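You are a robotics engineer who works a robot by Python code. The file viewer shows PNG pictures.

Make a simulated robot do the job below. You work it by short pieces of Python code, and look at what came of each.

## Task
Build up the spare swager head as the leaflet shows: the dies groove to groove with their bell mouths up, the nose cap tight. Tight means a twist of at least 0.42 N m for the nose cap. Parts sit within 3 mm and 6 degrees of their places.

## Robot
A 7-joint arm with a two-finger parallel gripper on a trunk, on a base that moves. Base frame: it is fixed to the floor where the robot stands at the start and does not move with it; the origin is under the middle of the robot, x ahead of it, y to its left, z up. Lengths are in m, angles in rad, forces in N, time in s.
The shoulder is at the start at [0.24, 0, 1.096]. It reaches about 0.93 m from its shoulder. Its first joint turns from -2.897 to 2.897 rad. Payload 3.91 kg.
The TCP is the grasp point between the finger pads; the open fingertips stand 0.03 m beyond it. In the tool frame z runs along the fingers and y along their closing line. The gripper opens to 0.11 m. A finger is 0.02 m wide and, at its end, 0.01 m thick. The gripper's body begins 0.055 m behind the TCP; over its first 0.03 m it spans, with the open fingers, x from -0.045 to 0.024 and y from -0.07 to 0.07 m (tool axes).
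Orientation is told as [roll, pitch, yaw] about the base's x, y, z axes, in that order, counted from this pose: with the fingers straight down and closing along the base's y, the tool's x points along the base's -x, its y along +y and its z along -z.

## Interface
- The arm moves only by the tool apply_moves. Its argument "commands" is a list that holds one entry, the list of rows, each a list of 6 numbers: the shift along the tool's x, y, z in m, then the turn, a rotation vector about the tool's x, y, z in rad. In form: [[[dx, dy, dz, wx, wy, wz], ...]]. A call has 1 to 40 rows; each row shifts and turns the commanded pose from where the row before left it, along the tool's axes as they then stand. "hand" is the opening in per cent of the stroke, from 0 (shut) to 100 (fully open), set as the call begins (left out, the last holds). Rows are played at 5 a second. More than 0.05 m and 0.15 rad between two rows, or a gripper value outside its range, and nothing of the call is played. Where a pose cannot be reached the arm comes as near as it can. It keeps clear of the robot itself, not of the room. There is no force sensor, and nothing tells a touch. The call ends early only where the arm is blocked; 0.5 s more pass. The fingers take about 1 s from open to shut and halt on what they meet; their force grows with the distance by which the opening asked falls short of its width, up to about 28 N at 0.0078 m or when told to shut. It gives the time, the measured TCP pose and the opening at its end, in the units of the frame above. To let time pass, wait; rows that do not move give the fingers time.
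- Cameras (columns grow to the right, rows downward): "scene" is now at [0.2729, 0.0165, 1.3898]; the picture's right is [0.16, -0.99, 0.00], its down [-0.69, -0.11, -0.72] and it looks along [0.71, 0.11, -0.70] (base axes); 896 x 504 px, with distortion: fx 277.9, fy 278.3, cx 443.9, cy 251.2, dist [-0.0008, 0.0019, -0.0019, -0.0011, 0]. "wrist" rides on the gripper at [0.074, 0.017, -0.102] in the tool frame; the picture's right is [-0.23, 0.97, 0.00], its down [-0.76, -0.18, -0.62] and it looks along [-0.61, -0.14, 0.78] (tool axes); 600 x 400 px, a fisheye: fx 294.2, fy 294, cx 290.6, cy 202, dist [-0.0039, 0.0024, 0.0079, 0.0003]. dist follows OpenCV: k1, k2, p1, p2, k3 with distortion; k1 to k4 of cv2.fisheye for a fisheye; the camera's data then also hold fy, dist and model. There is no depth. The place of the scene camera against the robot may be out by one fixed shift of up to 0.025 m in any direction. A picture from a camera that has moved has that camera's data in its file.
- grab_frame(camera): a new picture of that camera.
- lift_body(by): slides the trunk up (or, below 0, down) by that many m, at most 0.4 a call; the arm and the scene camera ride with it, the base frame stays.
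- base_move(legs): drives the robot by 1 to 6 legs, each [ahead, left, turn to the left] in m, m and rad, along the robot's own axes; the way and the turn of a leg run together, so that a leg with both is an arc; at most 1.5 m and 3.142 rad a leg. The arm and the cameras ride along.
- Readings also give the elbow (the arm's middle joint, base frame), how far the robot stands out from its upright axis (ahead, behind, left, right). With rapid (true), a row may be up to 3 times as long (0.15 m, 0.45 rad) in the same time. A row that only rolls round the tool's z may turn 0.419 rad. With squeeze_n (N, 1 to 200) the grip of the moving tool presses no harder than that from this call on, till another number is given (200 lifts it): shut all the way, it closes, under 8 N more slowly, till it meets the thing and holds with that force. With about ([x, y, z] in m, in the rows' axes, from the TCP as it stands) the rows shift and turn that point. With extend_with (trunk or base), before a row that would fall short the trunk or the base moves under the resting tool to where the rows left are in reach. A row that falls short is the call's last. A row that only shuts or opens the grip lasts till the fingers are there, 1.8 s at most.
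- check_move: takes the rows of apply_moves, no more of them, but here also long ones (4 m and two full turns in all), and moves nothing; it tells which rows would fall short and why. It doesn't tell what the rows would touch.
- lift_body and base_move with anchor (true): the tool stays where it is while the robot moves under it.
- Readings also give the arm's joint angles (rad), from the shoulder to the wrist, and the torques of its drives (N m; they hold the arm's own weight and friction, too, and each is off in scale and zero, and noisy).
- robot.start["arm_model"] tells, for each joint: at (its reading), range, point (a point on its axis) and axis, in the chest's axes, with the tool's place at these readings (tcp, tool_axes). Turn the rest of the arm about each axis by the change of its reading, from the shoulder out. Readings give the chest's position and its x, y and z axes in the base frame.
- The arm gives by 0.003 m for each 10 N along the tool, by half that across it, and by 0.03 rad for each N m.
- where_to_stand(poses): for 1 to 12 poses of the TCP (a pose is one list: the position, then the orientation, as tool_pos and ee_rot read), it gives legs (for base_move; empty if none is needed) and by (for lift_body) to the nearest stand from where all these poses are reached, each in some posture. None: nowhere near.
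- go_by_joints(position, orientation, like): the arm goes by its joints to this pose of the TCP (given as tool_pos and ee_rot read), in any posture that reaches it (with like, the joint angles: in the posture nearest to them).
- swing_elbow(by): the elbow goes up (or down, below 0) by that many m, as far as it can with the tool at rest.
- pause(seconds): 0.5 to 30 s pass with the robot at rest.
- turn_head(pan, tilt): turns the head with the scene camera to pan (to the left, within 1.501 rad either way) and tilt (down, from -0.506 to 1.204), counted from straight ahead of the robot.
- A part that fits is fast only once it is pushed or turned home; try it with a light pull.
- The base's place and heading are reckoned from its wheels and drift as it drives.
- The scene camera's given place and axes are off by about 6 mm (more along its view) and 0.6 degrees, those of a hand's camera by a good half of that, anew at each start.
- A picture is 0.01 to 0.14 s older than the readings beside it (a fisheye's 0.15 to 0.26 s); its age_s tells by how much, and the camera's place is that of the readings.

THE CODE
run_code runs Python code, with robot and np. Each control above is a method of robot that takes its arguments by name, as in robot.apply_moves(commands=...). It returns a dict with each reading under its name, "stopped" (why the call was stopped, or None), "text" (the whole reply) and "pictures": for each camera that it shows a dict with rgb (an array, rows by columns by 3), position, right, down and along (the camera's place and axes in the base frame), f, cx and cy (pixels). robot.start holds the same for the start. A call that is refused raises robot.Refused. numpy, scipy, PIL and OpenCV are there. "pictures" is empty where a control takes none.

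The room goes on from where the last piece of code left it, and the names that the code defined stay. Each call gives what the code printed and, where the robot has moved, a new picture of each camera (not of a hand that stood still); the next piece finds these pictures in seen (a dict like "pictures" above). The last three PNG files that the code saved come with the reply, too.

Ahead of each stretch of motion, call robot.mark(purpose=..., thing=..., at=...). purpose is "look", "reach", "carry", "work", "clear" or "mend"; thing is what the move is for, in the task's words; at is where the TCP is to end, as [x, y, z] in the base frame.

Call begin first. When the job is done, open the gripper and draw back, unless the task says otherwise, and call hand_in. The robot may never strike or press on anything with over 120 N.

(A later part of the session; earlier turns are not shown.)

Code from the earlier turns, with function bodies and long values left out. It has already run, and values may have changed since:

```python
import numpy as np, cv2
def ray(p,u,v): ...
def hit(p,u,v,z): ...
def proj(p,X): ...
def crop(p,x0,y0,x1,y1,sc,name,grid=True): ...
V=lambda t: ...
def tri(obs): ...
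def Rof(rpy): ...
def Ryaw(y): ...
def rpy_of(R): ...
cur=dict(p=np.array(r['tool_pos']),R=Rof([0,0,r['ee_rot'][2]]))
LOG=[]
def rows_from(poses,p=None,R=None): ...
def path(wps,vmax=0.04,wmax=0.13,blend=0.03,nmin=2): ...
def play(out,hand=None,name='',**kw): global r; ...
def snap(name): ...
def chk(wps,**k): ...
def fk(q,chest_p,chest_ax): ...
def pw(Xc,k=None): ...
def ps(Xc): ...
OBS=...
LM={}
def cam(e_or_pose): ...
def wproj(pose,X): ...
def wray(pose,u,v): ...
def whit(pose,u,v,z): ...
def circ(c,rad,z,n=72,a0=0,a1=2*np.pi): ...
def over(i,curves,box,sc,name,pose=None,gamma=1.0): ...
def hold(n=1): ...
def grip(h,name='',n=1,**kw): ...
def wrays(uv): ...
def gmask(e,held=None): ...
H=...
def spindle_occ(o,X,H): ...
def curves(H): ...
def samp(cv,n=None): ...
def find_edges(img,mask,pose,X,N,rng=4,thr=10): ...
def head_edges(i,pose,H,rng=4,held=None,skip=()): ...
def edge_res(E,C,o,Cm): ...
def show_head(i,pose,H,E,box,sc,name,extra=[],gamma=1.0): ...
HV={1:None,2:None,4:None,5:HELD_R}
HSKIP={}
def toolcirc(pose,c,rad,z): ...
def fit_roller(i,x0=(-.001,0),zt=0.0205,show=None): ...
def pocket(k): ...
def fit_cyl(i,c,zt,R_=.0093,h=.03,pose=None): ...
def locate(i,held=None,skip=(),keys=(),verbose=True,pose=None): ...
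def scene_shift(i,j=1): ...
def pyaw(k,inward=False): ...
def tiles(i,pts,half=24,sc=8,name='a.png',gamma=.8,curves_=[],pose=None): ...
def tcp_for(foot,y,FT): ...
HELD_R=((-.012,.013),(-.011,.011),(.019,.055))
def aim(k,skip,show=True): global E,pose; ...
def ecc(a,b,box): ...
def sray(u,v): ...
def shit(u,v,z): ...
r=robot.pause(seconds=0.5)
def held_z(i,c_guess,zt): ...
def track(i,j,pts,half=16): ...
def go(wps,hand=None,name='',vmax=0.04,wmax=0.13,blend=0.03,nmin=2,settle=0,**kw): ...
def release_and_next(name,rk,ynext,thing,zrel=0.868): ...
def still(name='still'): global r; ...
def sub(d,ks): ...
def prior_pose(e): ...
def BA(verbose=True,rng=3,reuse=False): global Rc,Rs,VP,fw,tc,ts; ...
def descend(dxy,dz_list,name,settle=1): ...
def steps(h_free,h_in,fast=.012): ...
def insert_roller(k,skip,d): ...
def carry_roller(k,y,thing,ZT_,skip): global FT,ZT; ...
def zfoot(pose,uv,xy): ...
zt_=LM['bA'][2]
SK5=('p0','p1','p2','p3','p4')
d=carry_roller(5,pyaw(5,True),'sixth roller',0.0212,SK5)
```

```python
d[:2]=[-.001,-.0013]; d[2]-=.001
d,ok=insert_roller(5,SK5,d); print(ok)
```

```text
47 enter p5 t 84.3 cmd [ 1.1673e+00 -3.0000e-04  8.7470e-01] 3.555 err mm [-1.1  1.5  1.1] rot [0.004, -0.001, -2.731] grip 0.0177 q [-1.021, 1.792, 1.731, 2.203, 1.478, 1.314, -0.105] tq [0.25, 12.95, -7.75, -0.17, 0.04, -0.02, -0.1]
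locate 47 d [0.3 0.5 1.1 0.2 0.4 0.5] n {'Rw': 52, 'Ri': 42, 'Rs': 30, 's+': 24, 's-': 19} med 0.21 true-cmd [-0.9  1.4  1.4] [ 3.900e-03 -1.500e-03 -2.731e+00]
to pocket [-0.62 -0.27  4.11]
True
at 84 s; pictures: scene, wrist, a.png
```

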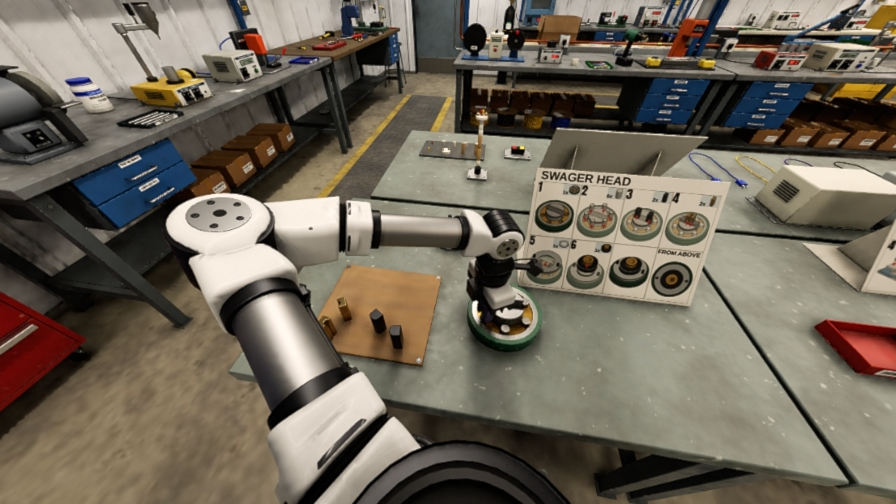

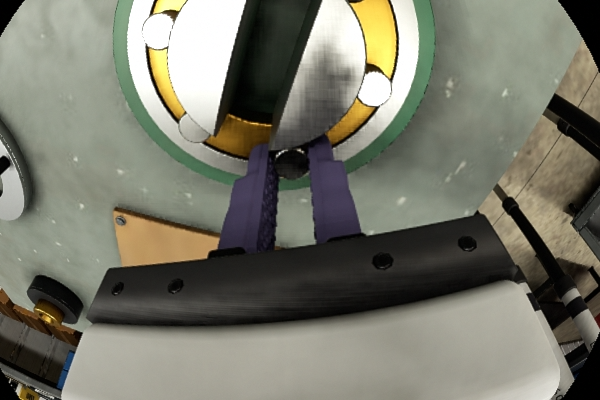

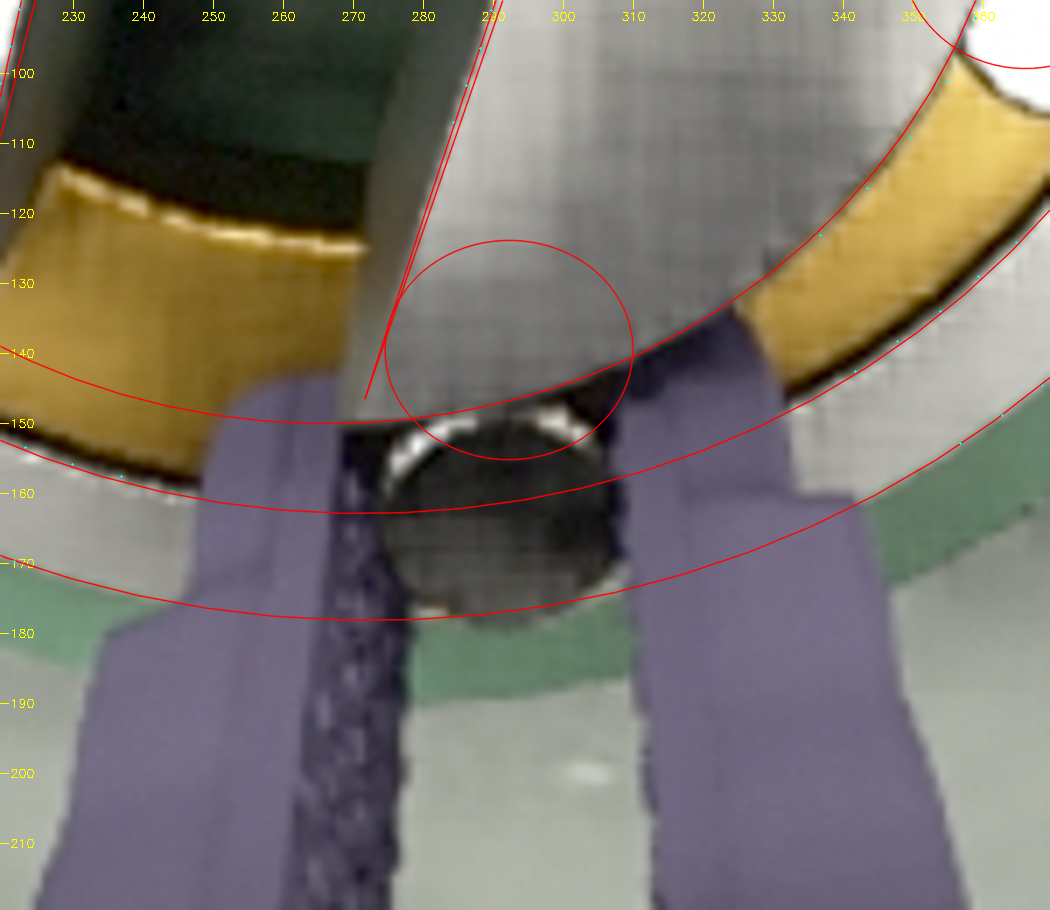

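```python
release_and_next('sixth roller',None,None,None,0.8685)
def dirv(a): return np.array([np.cos(a),np.sin(a)])
CO=np.array([-.0014,0.0003,.0003])   # true minus commanded
def reach_part(c,y,z,thing,hand=37,zup=0.95):
    tg=np.r_[c,z]-CO; u=cur['p'][:2]-tg[:2]; u/=np.linalg.norm(u)
    wp=[(np.r_[cur['p'][:2],zup],cur['yaw']),(np.r_[tg[:2]+.005*u,zup],y),(tg,y)]
    c_=chk(wp,blend=.03,wmax=.14); assert c_.startswith('every'),c_
    robot.mark(purpose="reach", thing=thing, at=[float(x) for x in tg])
    go(wp,hand=hand,name='at '+thing,blend=0.03,wmax=.14); return still()
yb1=np.radians(183.7); cb1=(LM['bC'][:2]+LM['bD'][:2])/2+.0105*dirv(yb1)
i=reach_part(cb1,yb1,0.8885,'first backer')
def rect(c,a,l0,l1,w,z):
    u=dirv(a); n=dirv(a+np.pi/2); P=[c+u*l+n*s_*w/2 for l,s_ in [(l0,-1),(l1,-1),(l1,1),(l0,1),(l0,-1)]]
    return np.array([np.r_[P[j]*(1-t)+P[j+1]*t,z] for j in range(4) for t in np.linspace(0,1,8)])
over(i,[rect(cb1,yb1,-.0105,.0115,.0235,.8655),rect(cb1,yb1,-.0105,.0115,.0235,.806)],(220,70,370,210),8,'a.png',gamma=.6,pose=prior_pose(LOG[i]))
```

```text
48 down t 85.2 cmd [ 1.1673e+00 -3.0000e-04  8.6850e-01] 3.555 err mm [-0.2  1.2  1.1] rot [0.004, -0.001, -2.731] grip 0.0177 q [-1.018, 1.785, 1.744, 2.203, 1.491, 1.309, -0.108] tq [0.02, 12.82, -7.89, -0.89, 0.01, -0.07, -0.01]
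49 open t 85.9 cmd [ 1.1673e+00 -3.0000e-04  8.6850e-01] 3.555 err mm [-0.1  1.2  1.1] rot [0.004, -0.001, -2.731] grip 0.0325 q [-1.018, 1.785, 1.744, 2.201, 1.491, 1.307, -0.108] tq [-0.24, 13.51, -8.0, -0.84, -0.09, 0.07, -0.05]
50 at first backer t 88.4 cmd [ 0.9791 -0.0597  0.8882] 3.206 err mm [1.6 1.  0.6] rot [-0.002, 0.005, -3.081] grip 0.0407 q [-1.639, 1.705, 1.653, 2.346, 1.531, 1.412, 0.698] tq [-0.33, 12.54, -7.66, -0.32, -0.15, 0.1, -0.12]
51 still t 88.9 cmd [ 0.9791 -0.0597  0.8882] 3.206 err mm [1.4 0.4 1.8] rot [-0.004, 0.005, -3.079] grip 0.0407 q [-1.639, 1.707, 1.651, 2.346, 1.529, 1.414, 0.696] tq [-0.22, 12.85, -7.31, -0.18, -0.09, -0.03, -0.09]
at 89 s; pictures: scene, wrist, a.png
```

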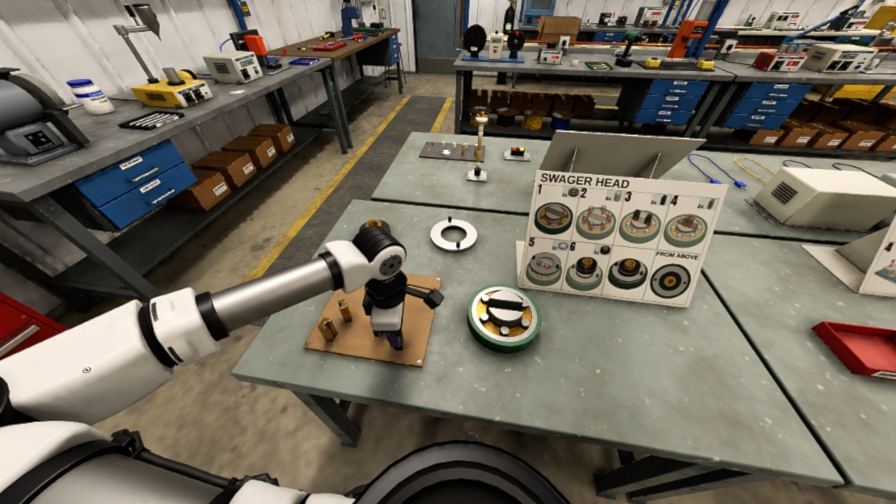

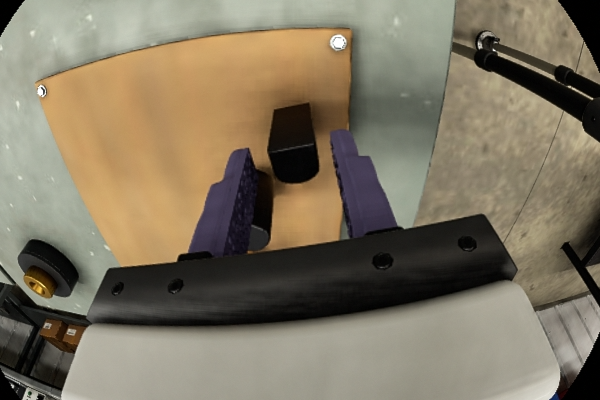

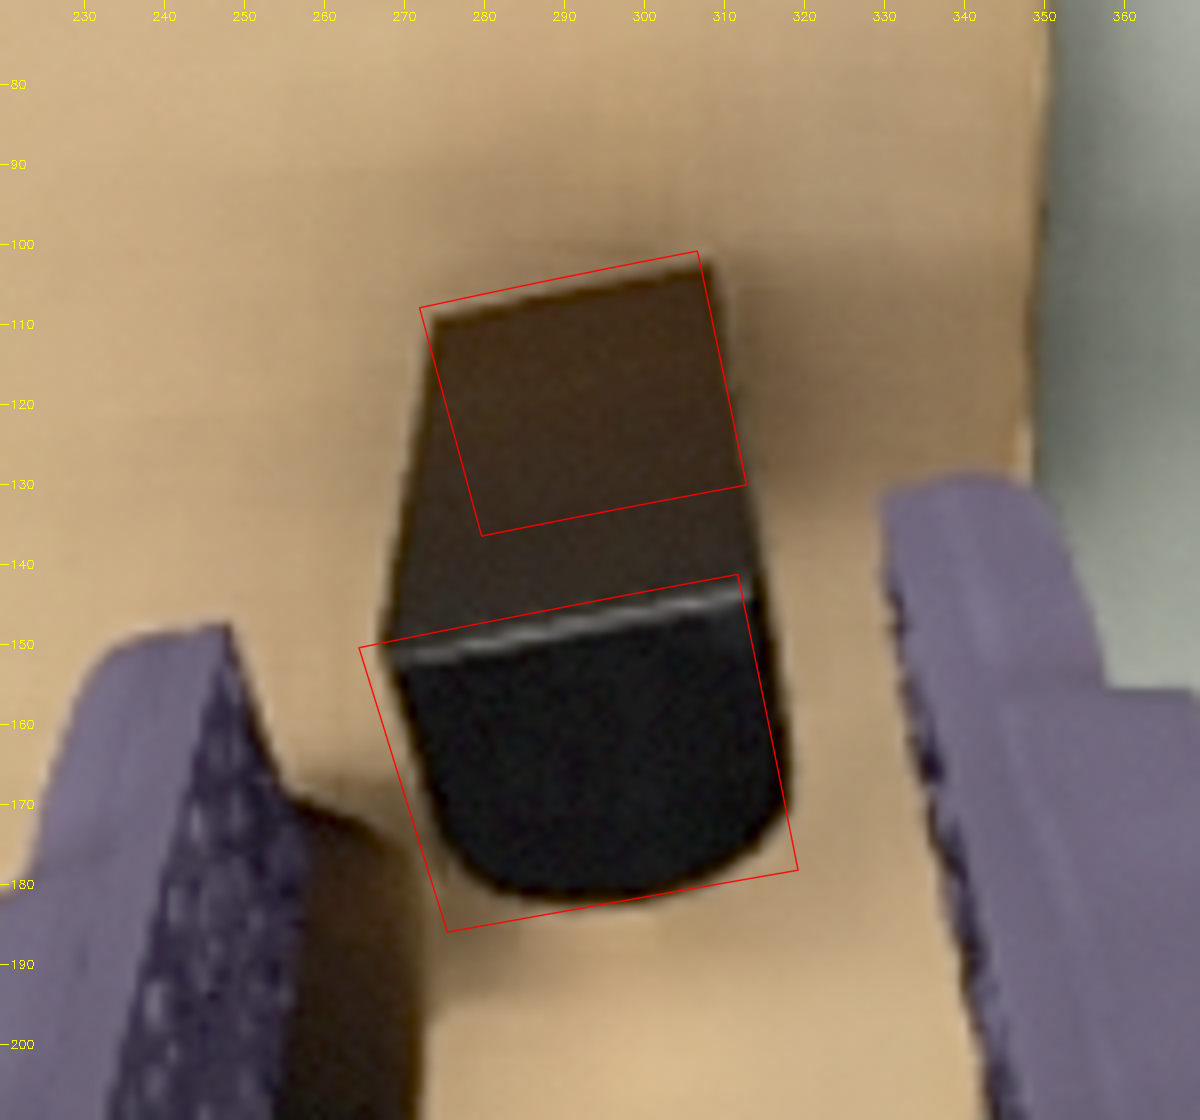

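```python
OBS[i]=dict(bC=(313.7,143),bD=(267,151),nr=(338.2,43),fr=(41.3,91.5))
BA(False,2); p,R=VP[i]; print('true-cmd',(p-LOG[i]['p'])*1e3)
T=lambda X:(R.T@(X-p)*1e3).round(1)
print('C',T(LM['bC']),'D',T(LM['bD']))
print('outline',[T(whit(VP[i],*uv,LM['bC'][2]-.0005)).tolist() for uv in [(318.7,168),(316,173.5),(310,178),(302,181.3),(294,182.5),(286,182),(280,179.7),(275,174.5)]])
print('foot',T(whit(VP[i],308.7,102,.806)),T(whit(VP[i],273.5,109,.806)))
grip(0,'grip b1'); LOG[-1]['settled']=True
over(-1,[],(220,70,370,210),8,'a.png',gamma=.6)
```

```text
true-cmd [0.7700782  0.682639   1.29149453]
C [ 8.1 12.2 23.9] D [  8.1 -11.   24.8]
outline [[-6.8, 12.3, 24.3], [-9.9, 10.4, 24.3], [-12.0, 6.9, 24.3], [-13.2, 2.4, 24.3], [-13.1, -1.9, 24.4], [-11.9, -6.0, 24.4], [-9.8, -8.7, 24.4], [-6.0, -10.5, 24.4]]
foot [ 7.9 12.9 83.5] [  8.  -11.   83.6]
52 grip b1 t 89.7 cmd [ 0.9791 -0.0597  0.8882] 3.206 err mm [1.4 0.4 1.8] rot [-0.004, 0.005, -3.079] grip 0.0236 q [-1.641, 1.707, 1.651, 2.346, 1.529, 1.412, 0.696] tq [-0.44, 12.58, -7.84, -0.35, -0.09, -0.03, -0.07]
at 90 s; pictures: scene, wrist, a.png
```

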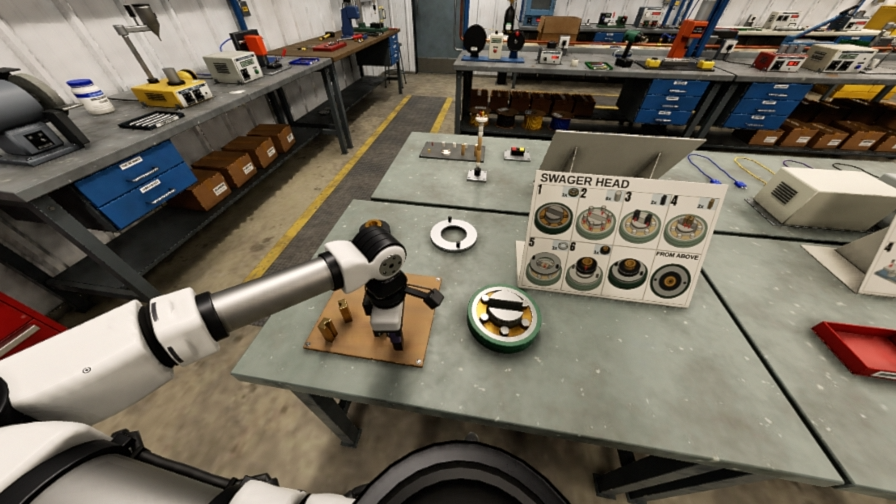

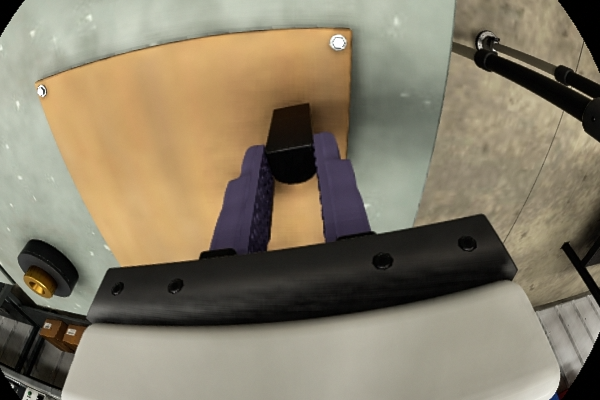

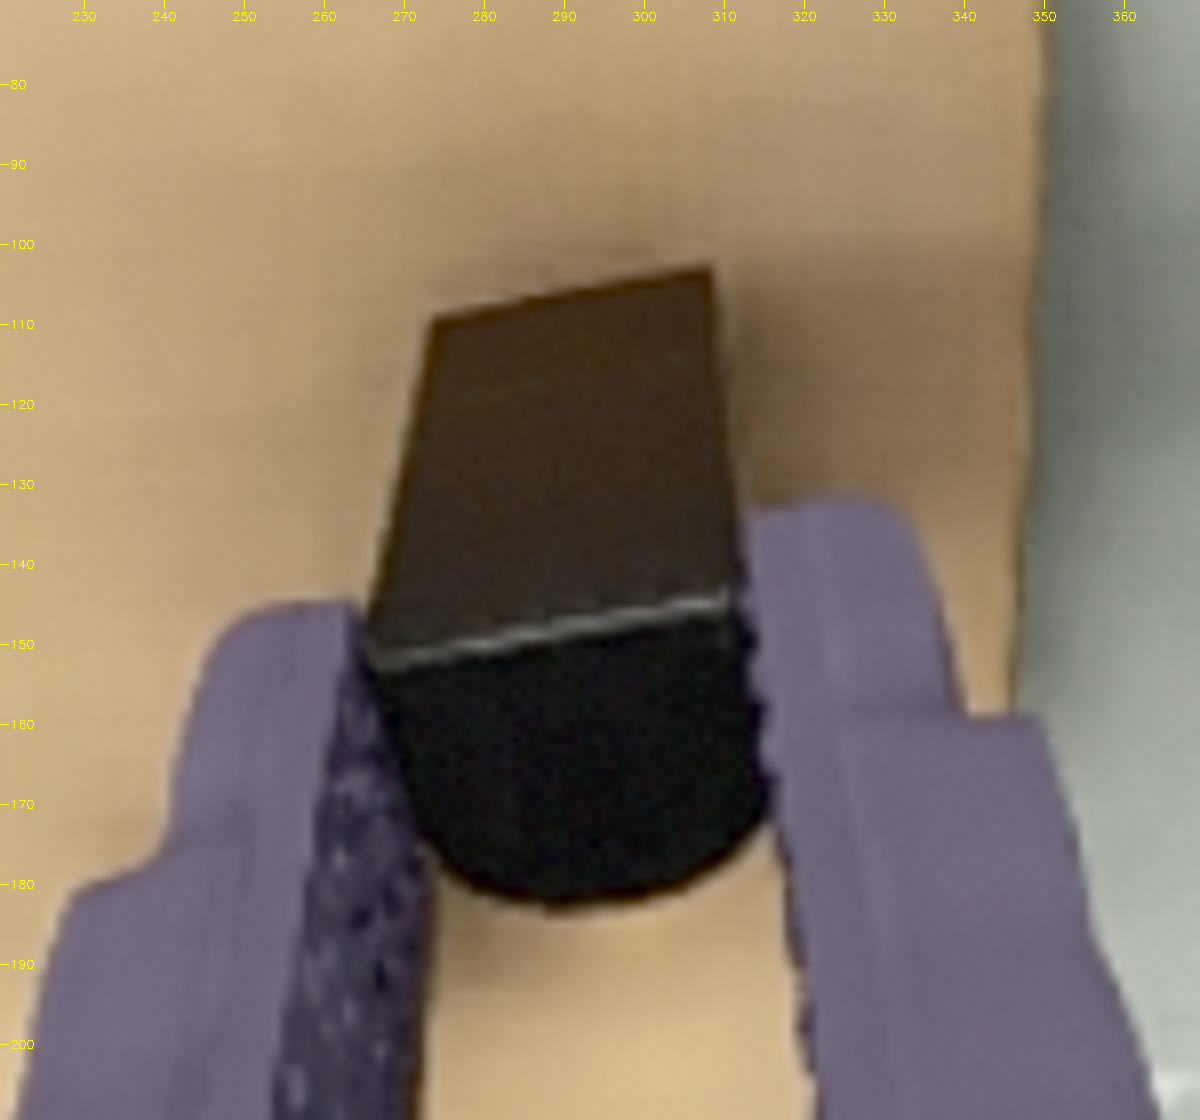

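```python
p46=locate(46,HELD_R,SK5)[0]; p47=locate(47,HELD_R,SK5)[0]; hc=np.array([H['cx'],H['cy']])
print([round(np.linalg.norm(whit(p46,*uv,H['zc'])[:2]-hc)*1e3,2) for uv in [(243,91.7),(255,96),(265,98.2),(276,99.8)]],[round(np.linalg.norm(whit(p47,*uv,H['zc'])[:2]-hc)*1e3,2) for uv in [(228,113),(242,119),(258,122.5),(271,124)]])
yW=H['sa']+np.pi
def slot(sv,t=0,z=0): return np.r_[np.array([H['cx'],H['cy']])+sv*dirv(H['sa'])+t*dirv(H['sa']+np.pi/2),z]
def inslot(X): X=np.array(X)[:2]-[H['cx'],H['cy']]; return np.array([X@dirv(H['sa']),X@dirv(H['sa']+np.pi/2)])
def carry_part(tg,y,thing,zfinal,zup=0.98,wmax=.14):
    tg=np.array(tg)-CO; u=tg[:2]-cur['p'][:2]; u/=np.linalg.norm(u)
    wp=[(np.r_[cur['p'][:2],zup],cur['yaw']),(np.r_[tg[:2]-.012*u,zup],y),(tg,y)]
    c_=chk(wp,blend=.025,wmax=wmax); assert c_.startswith('every'),c_
    robot.mark(purpose="carry", thing=thing, at=[float(tg[0]),float(tg[1]),zfinal])
    go(wp,name='above slot',blend=0.025,wmax=wmax); return still()
FB=np.array([.008,0,.0837])   # middle of the foot's camera-side edge, tool frame
i=carry_part(tcp_for(slot(-.0185,0,.868),yW,FB),yW,'first backer',0.897)
HELD_B=((-.015,.011),(-.014,.014),(.022,.086)); SK6=tuple('p%d'%k for k in range(6))
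pose,E,dk=locate(i,HELD_B,SK6,keys=('sa',))
show_head(i,pose,H,E,(190,0,400,210),6,'a.png',gamma=.55)
```

```text
locate 46 d [-0.  -0.1 -0.9 -1.   0.5  0.3] n {'Rw': 56, 'Ri': 52, 'Rs': 33, 's+': 24, 's-': 27} med 0.18 true-cmd [-1.6  1.1 -1.1] [ 4.4000e-03 -1.8000e-03 -2.7313e+00]
locate 47 d [0.1 0.3 1.  0.2 0.5 0.6] n {'Rw': 52, 'Ri': 42, 'Rs': 30, 's+': 24, 's-': 20} med 0.2 true-cmd [-1.1  1.1  1.3] [ 3.9000e-03 -1.6000e-03 -2.7309e+00]
[np.float64(41.04), np.float64(40.49), np.float64(40.37), np.float64(40.93)] [np.float64(41.56), np.float64(41.4), np.float64(41.19), np.float64(41.58)]
53 above slot t 92.4 cmd [1.1902 0.0246 0.9514] 3.03 err mm [-1.   1.4  1.8] rot [-0.003, 0.0, 3.033] grip 0.0236 q [-0.969, 1.855, 1.56, 2.098, 1.323, 1.435, 0.452] tq [-0.62, 13.92, -8.92, -1.82, -0.1, -0.03, -0.08]
54 still t 92.9 cmd [1.1902 0.0246 0.9514] 3.03 err mm [-1.1  1.7  1.7] rot [-0.003, 0.0, 3.033] grip 0.0236 q [-0.969, 1.854, 1.56, 2.098, 1.323, 1.436, 0.452] tq [-0.09, 13.76, -9.14, -1.84, -0.04, 0.03, -0.08]
locate 54 d [ 0.3 -0.2 -1.2  0.4  0.8 -0.   0.1] n {'Rw': 62, 'Ri': 56, 'Rs': 41, 's+': 21, 's-': 21} med 0.18 true-cmd [-1.4  0.8  1. ] [-3.6000e-03  1.0000e-04  3.0321e+00]
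at 93 s; pictures: scene, wrist, a.png
```

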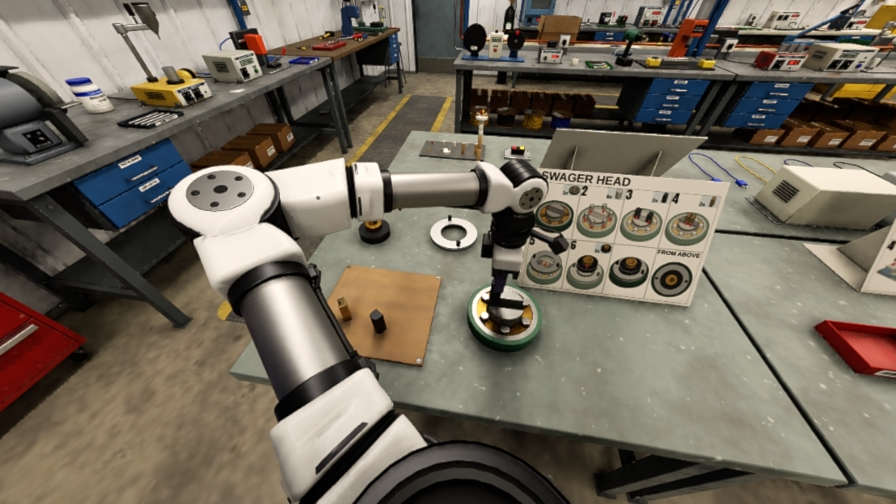

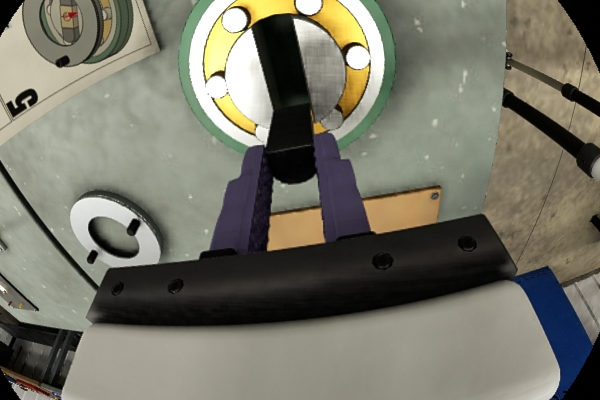

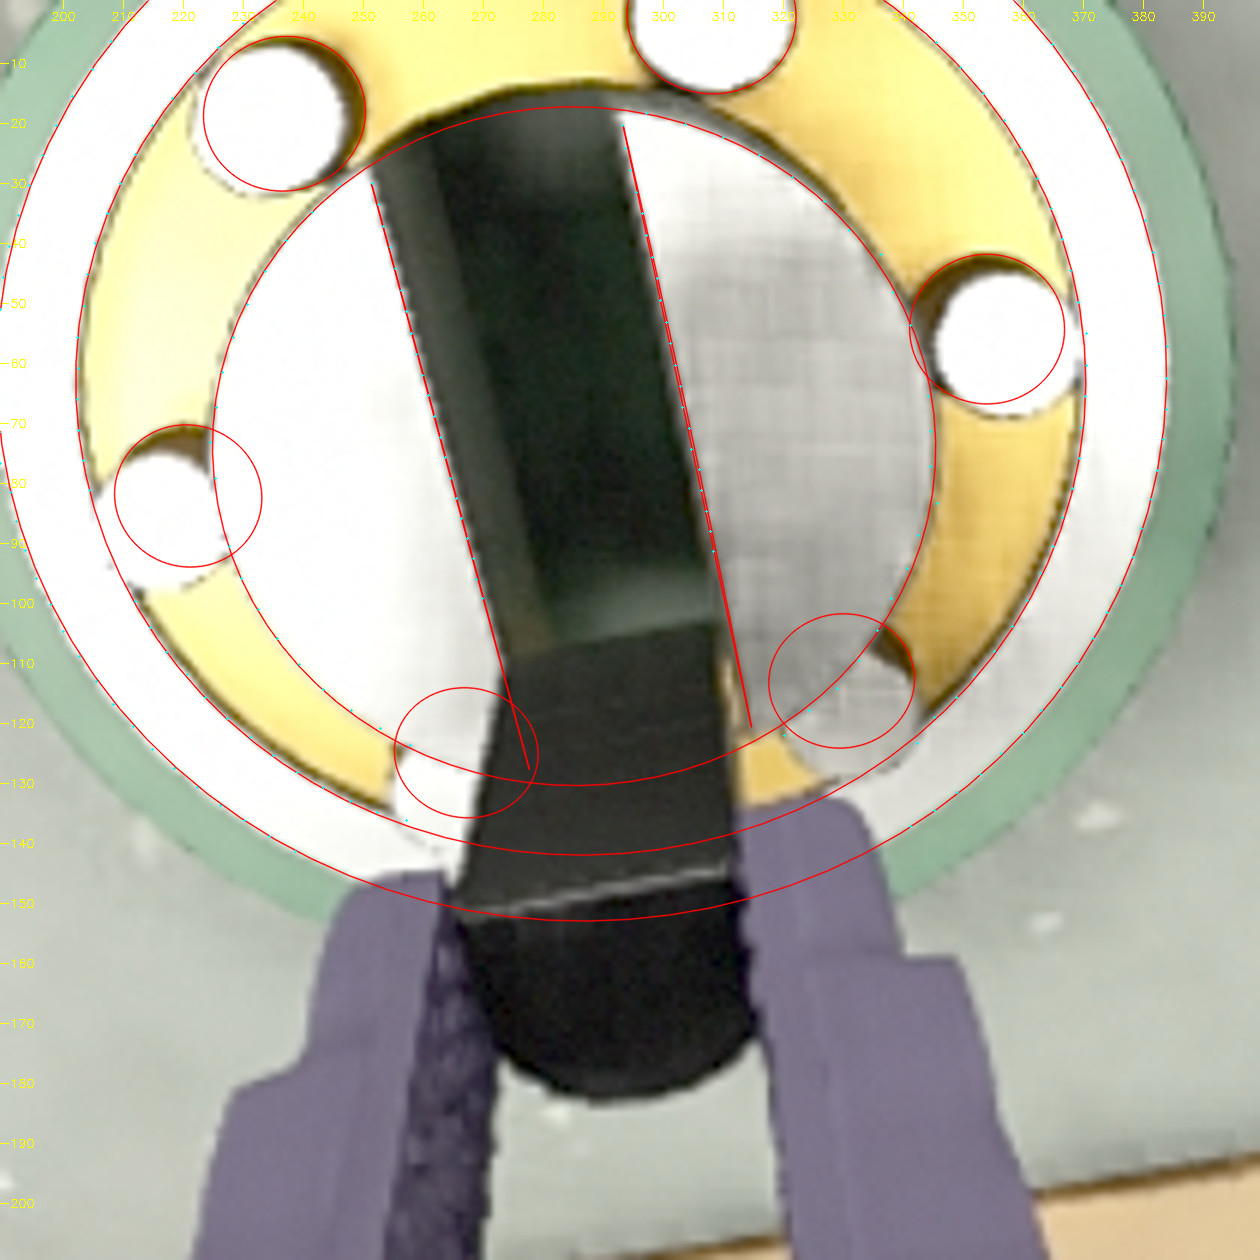

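```python
def toolhit(uv,z):
    d=wrays([uv])[0]@Rc.T; return tc+d*(z-tc[2])/d[2]
def foot_state(pose,uvs,z):
    F=[toolhit(uv,z) for uv in uvs]; Wp=[pose[0]+pose[1]@f for f in F]; S_=[inslot(w)*1e3 for w in Wp]
    print('tool',np.round(np.array(F)*1e3,1).tolist(),'slot coords',np.round(S_,1).tolist(),'z',round(np.mean([w[2] for w in Wp]),4))
    return np.mean(S_,0)*1e-3,np.mean([w[2] for w in Wp])
m,zf=foot_state(pose,[(273.5,109.3),(308.5,102.3)],.0837); foot_state(pose,[(265,152),(311.5,143.5)],.0243)
want=np.array([-.0182,-.0005]); dd=want-m; dxy=dd[0]*dirv(H['sa'])+dd[1]*dirv(H['sa']+np.pi/2); print(dd,dxy)
descend(dxy,steps(zf-H['zs'],.008),'enter slot',settle=1); i=still()
pose,E,dk=locate(i,HELD_B,SK6,keys=('sa',)); foot_state(pose,[(273.5,109.3),(308.5,102.3)],.0837)
show_head(i,pose,H,E,(220,50,370,200),8,'a.png',gamma=.55)
```

```text
tool [[7.7, -11.0, 83.7], [7.7, 12.7, 83.7]] slot coords [[-18.8, 11.9], [-18.8, -11.9]] z 0.8687
tool [[8.1, -12.0, 24.3], [7.9, 11.2, 24.3]] slot coords [[-18.4, 12.6], [-18.6, -10.6]] z 0.9281
[ 0.00063858 -0.00046875] [ 0.00058222 -0.00053715]
55 enter slot t 94.8 cmd [1.1907 0.0241 0.9361] 3.03 err mm [-1.6  0.3  0.7] rot [-0.003, 0.0, 3.033] grip 0.0236 q [-0.96, 1.836, 1.597, 2.107, 1.36, 1.412, 0.44] tq [0.33, 13.68, -9.03, -2.07, -0.16, 0.19, -0.05]
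56 still t 95.3 cmd [1.1907 0.0241 0.9361] 3.03 err mm [-1.6  0.3  0.9] rot [-0.005, 0.0, 3.033] grip 0.0236 q [-0.96, 1.836, 1.597, 2.107, 1.36, 1.412, 0.44] tq [0.13, 14.16, -8.89, -1.1, -0.23, 0.09, -0.06]
locate 56 d [ 0.3  0.5 -1.6 -0.7  1.9  0.   0.4] n {'Rw': 64, 'Ri': 54, 'Rs': 39, 's+': 19, 's-': 19} med 0.16 true-cmd [-0.9  0.9 -0.9] [-4.3000e-03 -1.2000e-03  3.0319e+00]
tool [[7.7, -11.0, 83.7], [7.7, 12.7, 83.7]] slot coords [[-17.9, 11.6], [-17.9, -12.1]] z 0.8515
at 95 s; pictures: scene, wrist, a.png
```

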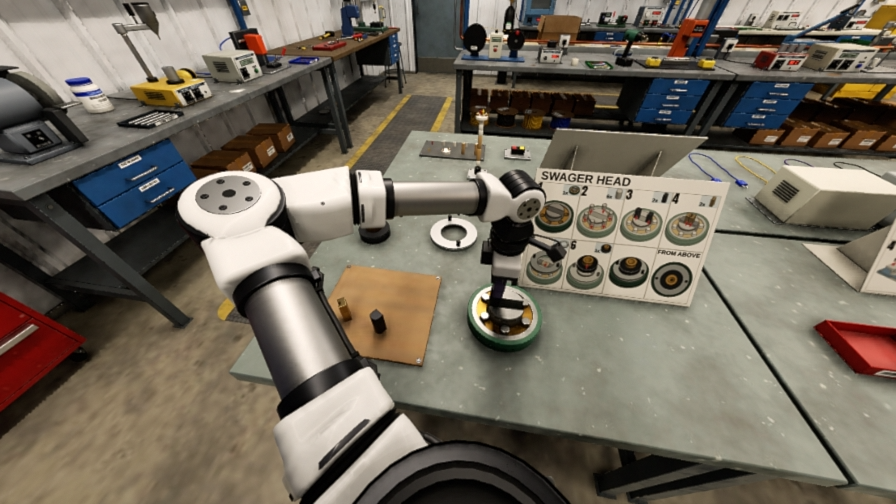

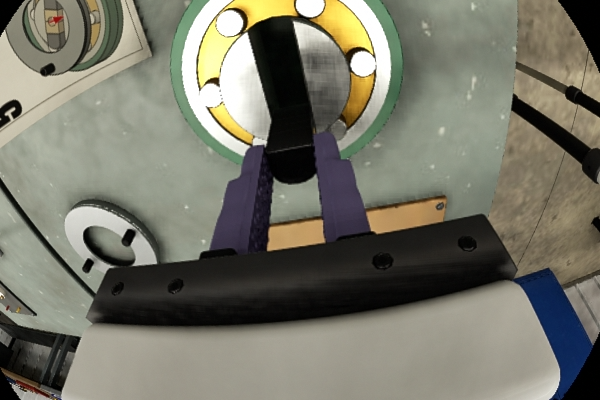

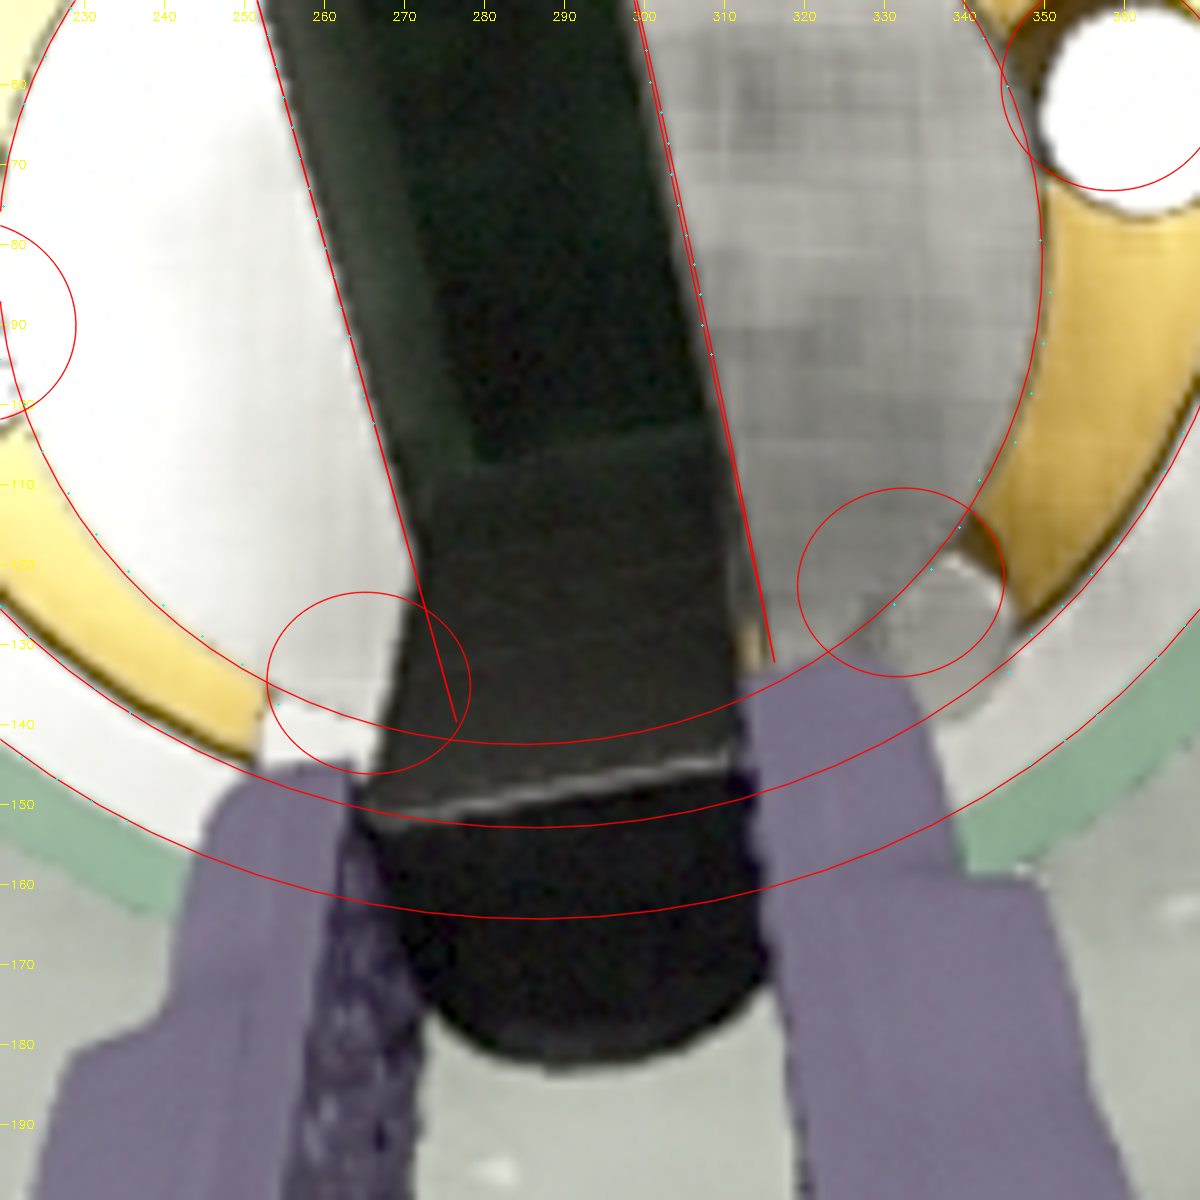

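```python
def zerr(): return r['tool_pos'][2]-cur['p'][2]
descend(-.0003*dirv(H['sa']),steps(.8515-H['zc'],.004),'past cage',settle=1)
if zerr()<.0028:
    descend((0,0),[.003,.004,.003,.002,.0015],'floor',settle=1); i=still()
    pose,E,dk=locate(i,HELD_B,SK6,keys=('sa',)); foot_state(pose,[(273.5,109.3),(308.5,102.3)],.0837)
    show_head(i,pose,H,E,(220,50,370,200),8,'a.png',gamma=.55)
```

```text
57 past cage t 97.2 cmd [1.1904 0.0241 0.9097] 3.03 err mm [-1.  -0.1 -0.2] rot [-0.001, 0.0, 3.033] grip 0.0236 q [-0.949, 1.805, 1.655, 2.11, 1.412, 1.379, 0.431] tq [0.52, 13.46, -9.18, -1.52, -0.18, 0.11, 0.0]
58 floor t 98.5 cmd [1.1904 0.0241 0.8962] 3.03 err mm [-1.4  1.8  0.9] rot [-0.001, 0.0, 3.033] grip 0.0236 q [-0.946, 1.789, 1.682, 2.112, 1.438, 1.363, 0.426] tq [0.33, 13.71, -8.83, -0.85, -0.17, 0.1, -0.01]
59 still t 99.0 cmd [1.1904 0.0241 0.8962] 3.03 err mm [-1.4  1.8  0.9] rot [-0.001, 0.0, 3.033] grip 0.0236 q [-0.946, 1.789, 1.682, 2.112, 1.438, 1.363, 0.426] tq [0.04, 14.41, -9.1, -1.18, -0.09, -0.03, -0.05]
locate 59 d [ 0.  -0.  -1.   0.3  1.5 -0.   1.8] n {'Rw': 59, 'Ri': 53, 'Rs': 37, 's+': 19, 's-': 14} med 0.19 true-cmd [-1.9  1.2 -0.1] [-9.0000e-04 -3.0000e-04  3.0318e+00]
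tool [[7.7, -11.0, 83.7], [7.7, 12.7, 83.7]] slot coords [[-19.1, 11.5], [-19.1, -12.3]] z 0.8123
at 99 s; pictures: scene, wrist, a.png
```

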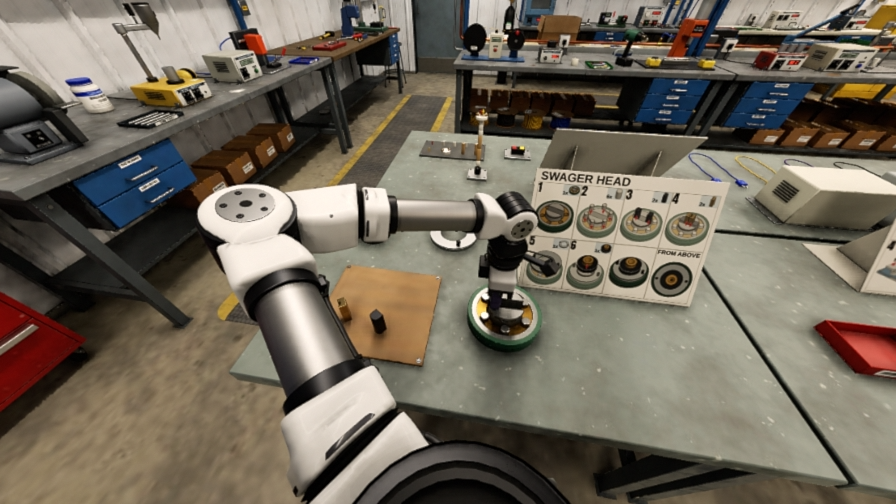

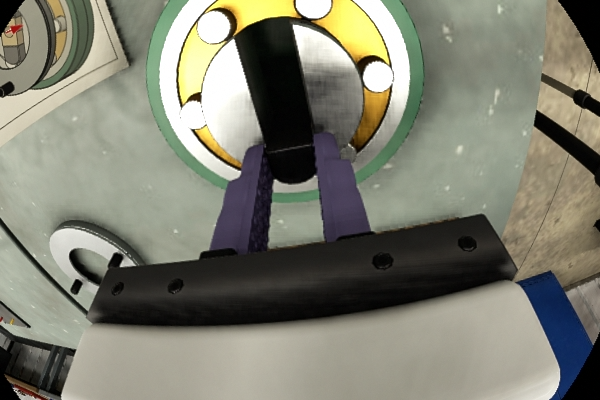

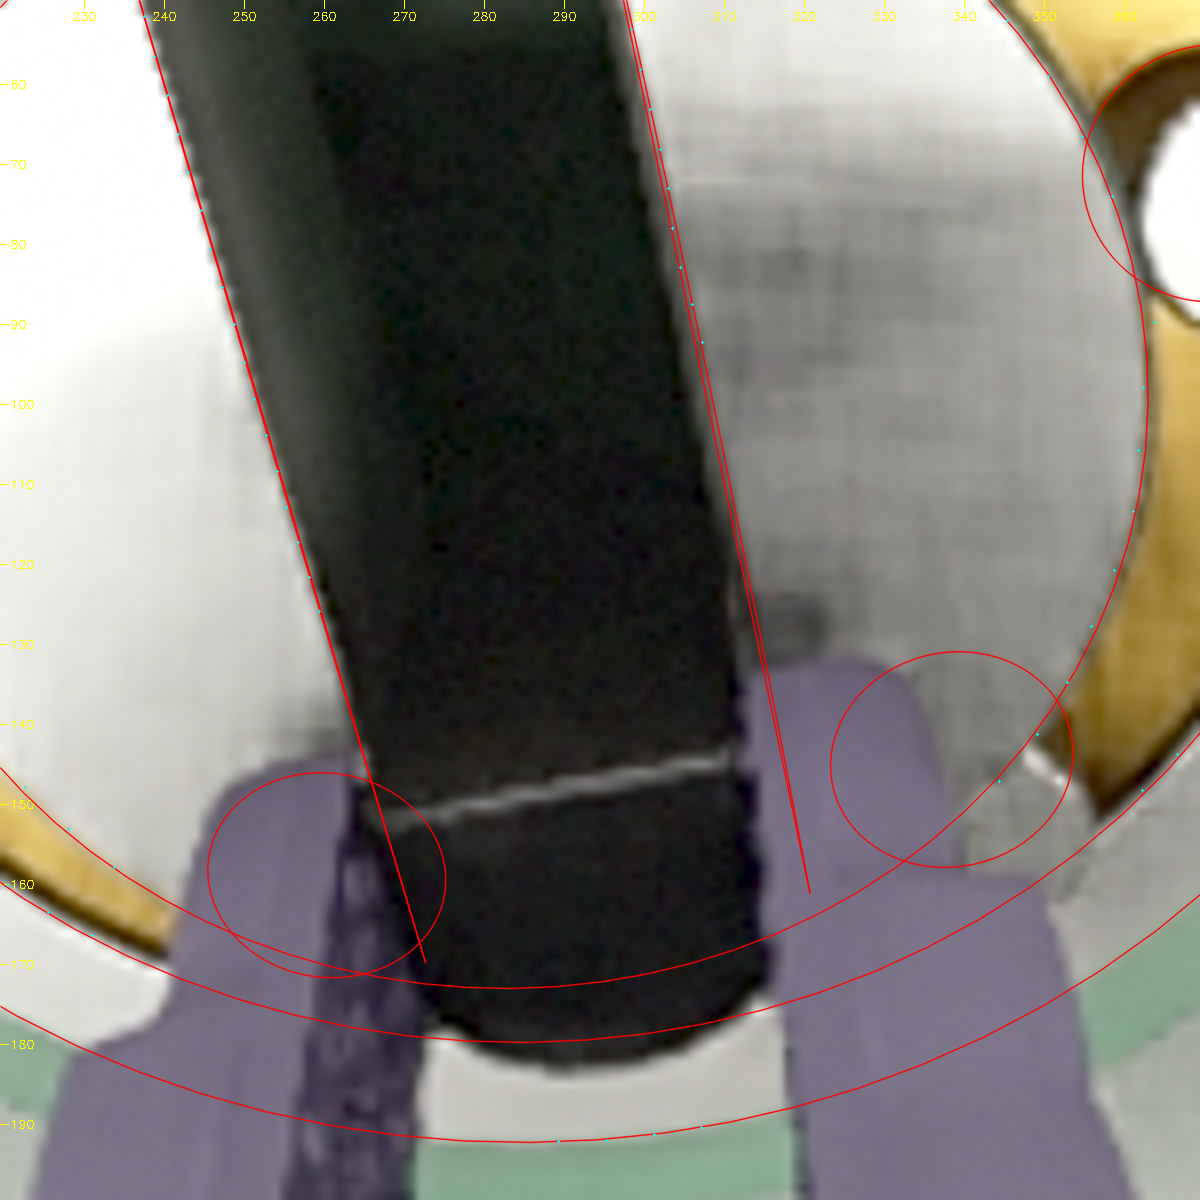

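```python
descend(.0007*dirv(H['sa']),[.0008,.0007],'set',settle=1)
robot.mark(purpose="clear", thing="first backer", at=[float(cur['p'][0]),float(cur['p'][1]),0.95])
grip(37,'open b1'); i=len(LOG)-1
pose,E,dk=locate(i,HELD_B,SK6,keys=('sa',)); P_B1=pose
show_head(i,pose,H,E,(220,80,370,210),8,'a.png',gamma=.55)
```

```text
60 set t 99.7 cmd [1.1911 0.024  0.8947] 3.03 err mm [-2.1  2.6  1.5] rot [-0.001, -0.002, 3.033] grip 0.0236 q [-0.942, 1.789, 1.684, 2.112, 1.442, 1.363, 0.424] tq [-0.24, 13.51, -8.35, -1.08, -0.02, -0.3, -0.03]
61 open b1 t 100.7 cmd [1.1911 0.024  0.8947] 3.03 err mm [-1.7  1.3  0.2] rot [-0.001, -0.002, 3.033] grip 0.0408 q [-0.942, 1.787, 1.688, 2.112, 1.443, 1.361, 0.422] tq [-0.26, 13.47, -8.03, -1.01, -0.08, 0.08, -0.05]
locate 61 d [ 0.5 -0.3 -1.   1.1  0.9 -0.  -0.1] n {'Rw': 64, 'Ri': 49, 'Rs': 32, 's+': 19, 's-': 10} med 0.16 true-cmd [-1.8  1.1 -0.6] [-1.4000e-03 -2.0000e-03  3.0322e+00]
at 101 s; pictures: scene, wrist, a.png
```

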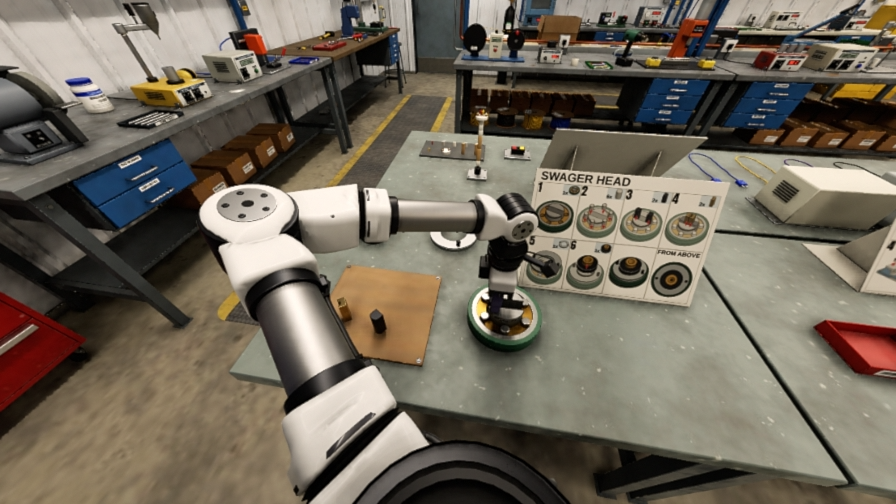

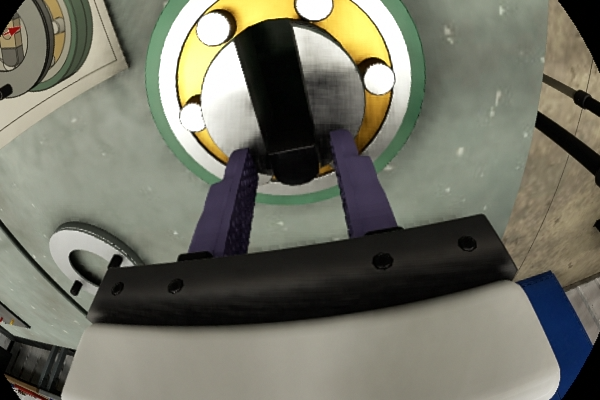

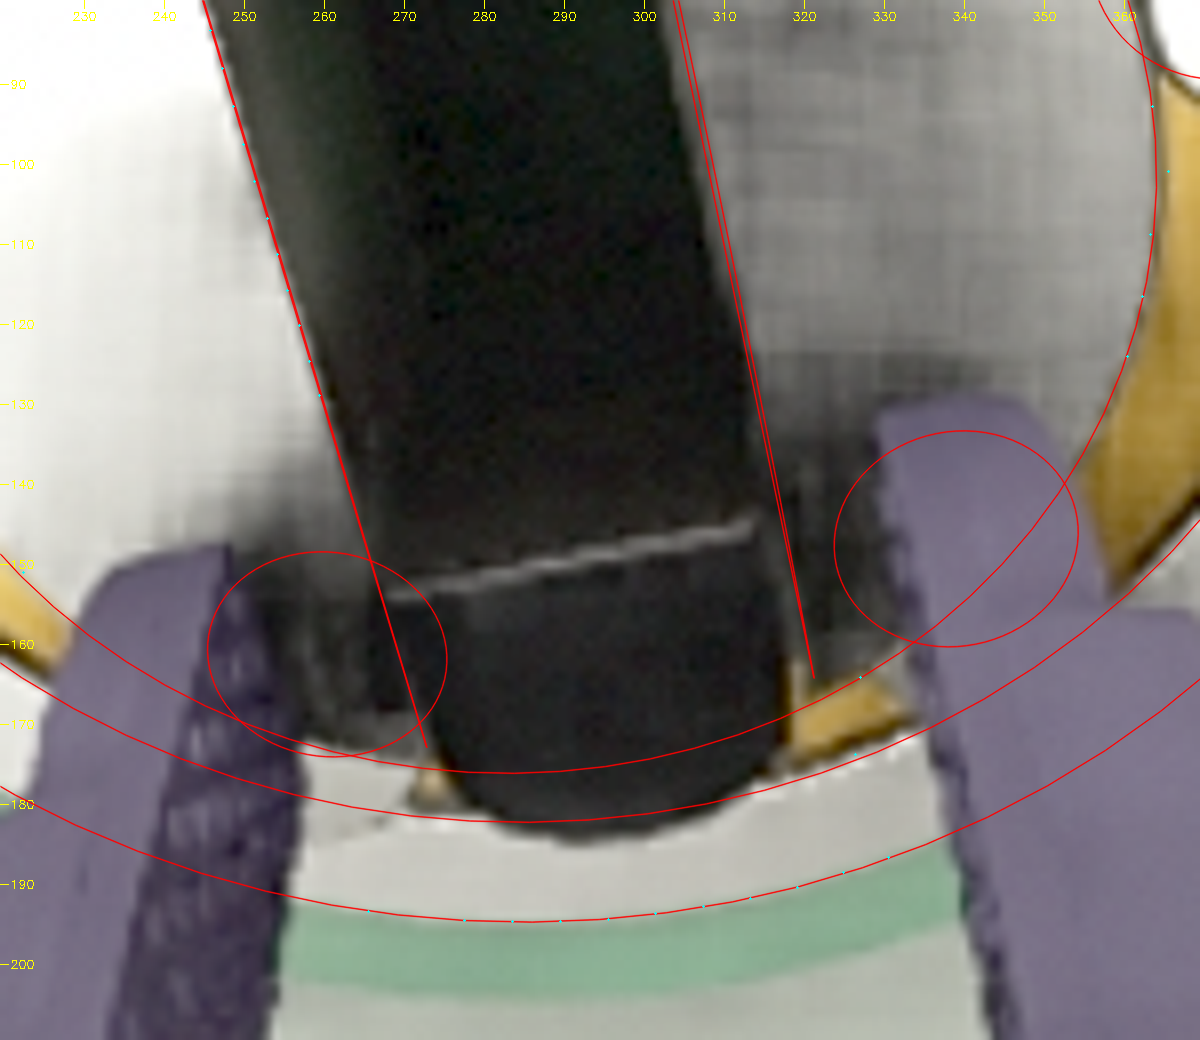

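```python
print('b1 face',[(inslot(whit(P_B1,*uv,.8708))*1e3).round(1) for uv in [(267.5,154),(314,145)]],'tip',(inslot(whit(P_B1,297,184.7,.871))*1e3).round(1))
v=LM['bB']-LM['bA']; yb2=np.arctan2(v[1],v[0])+np.pi/2; cb2=(LM['bA'][:2]+LM['bB'][:2])/2+.0105*dirv(yb2); print(np.degrees(yb2))
CO=np.array([-.0012,0.0007,.0003])
i=reach_part(cb2,yb2,0.8882,'second backer',zup=.955)
over(i,[rect(cb2,yb2,-.0105,.011,.0235,.8655),rect(cb2,yb2,-.0105,.011,.0235,.806)],(220,70,370,210),8,'a.png',gamma=.6,pose=prior_pose(LOG[i]))
```

```text
b1 face [array([-18.7,  11.2]), array([-18.6, -11.9])] tip [-39.9   0.8]
233.22555358777424
62 at second backer t 103.7 cmd [ 0.9311 -0.0262  0.8879] 4.071 err mm [-1.2  1.9 -0.2] rot [0.001, 0.001, -2.213] grip 0.0408 q [-1.632, 1.824, 1.717, 2.18, 1.438, 1.306, 0.016] tq [-0.12, 13.71, -7.83, -1.13, 0.01, 0.0, -0.08]
63 still t 104.2 cmd [ 0.9311 -0.0262  0.8879] 4.071 err mm [-1.2  2.   0.3] rot [0.001, 0.001, -2.213] grip 0.0408 q [-1.632, 1.826, 1.716, 2.18, 1.438, 1.306, 0.016] tq [-0.23, 13.81, -7.92, -0.83, -0.11, 0.01, -0.05]
at 104 s; pictures: scene, wrist, a.png
```

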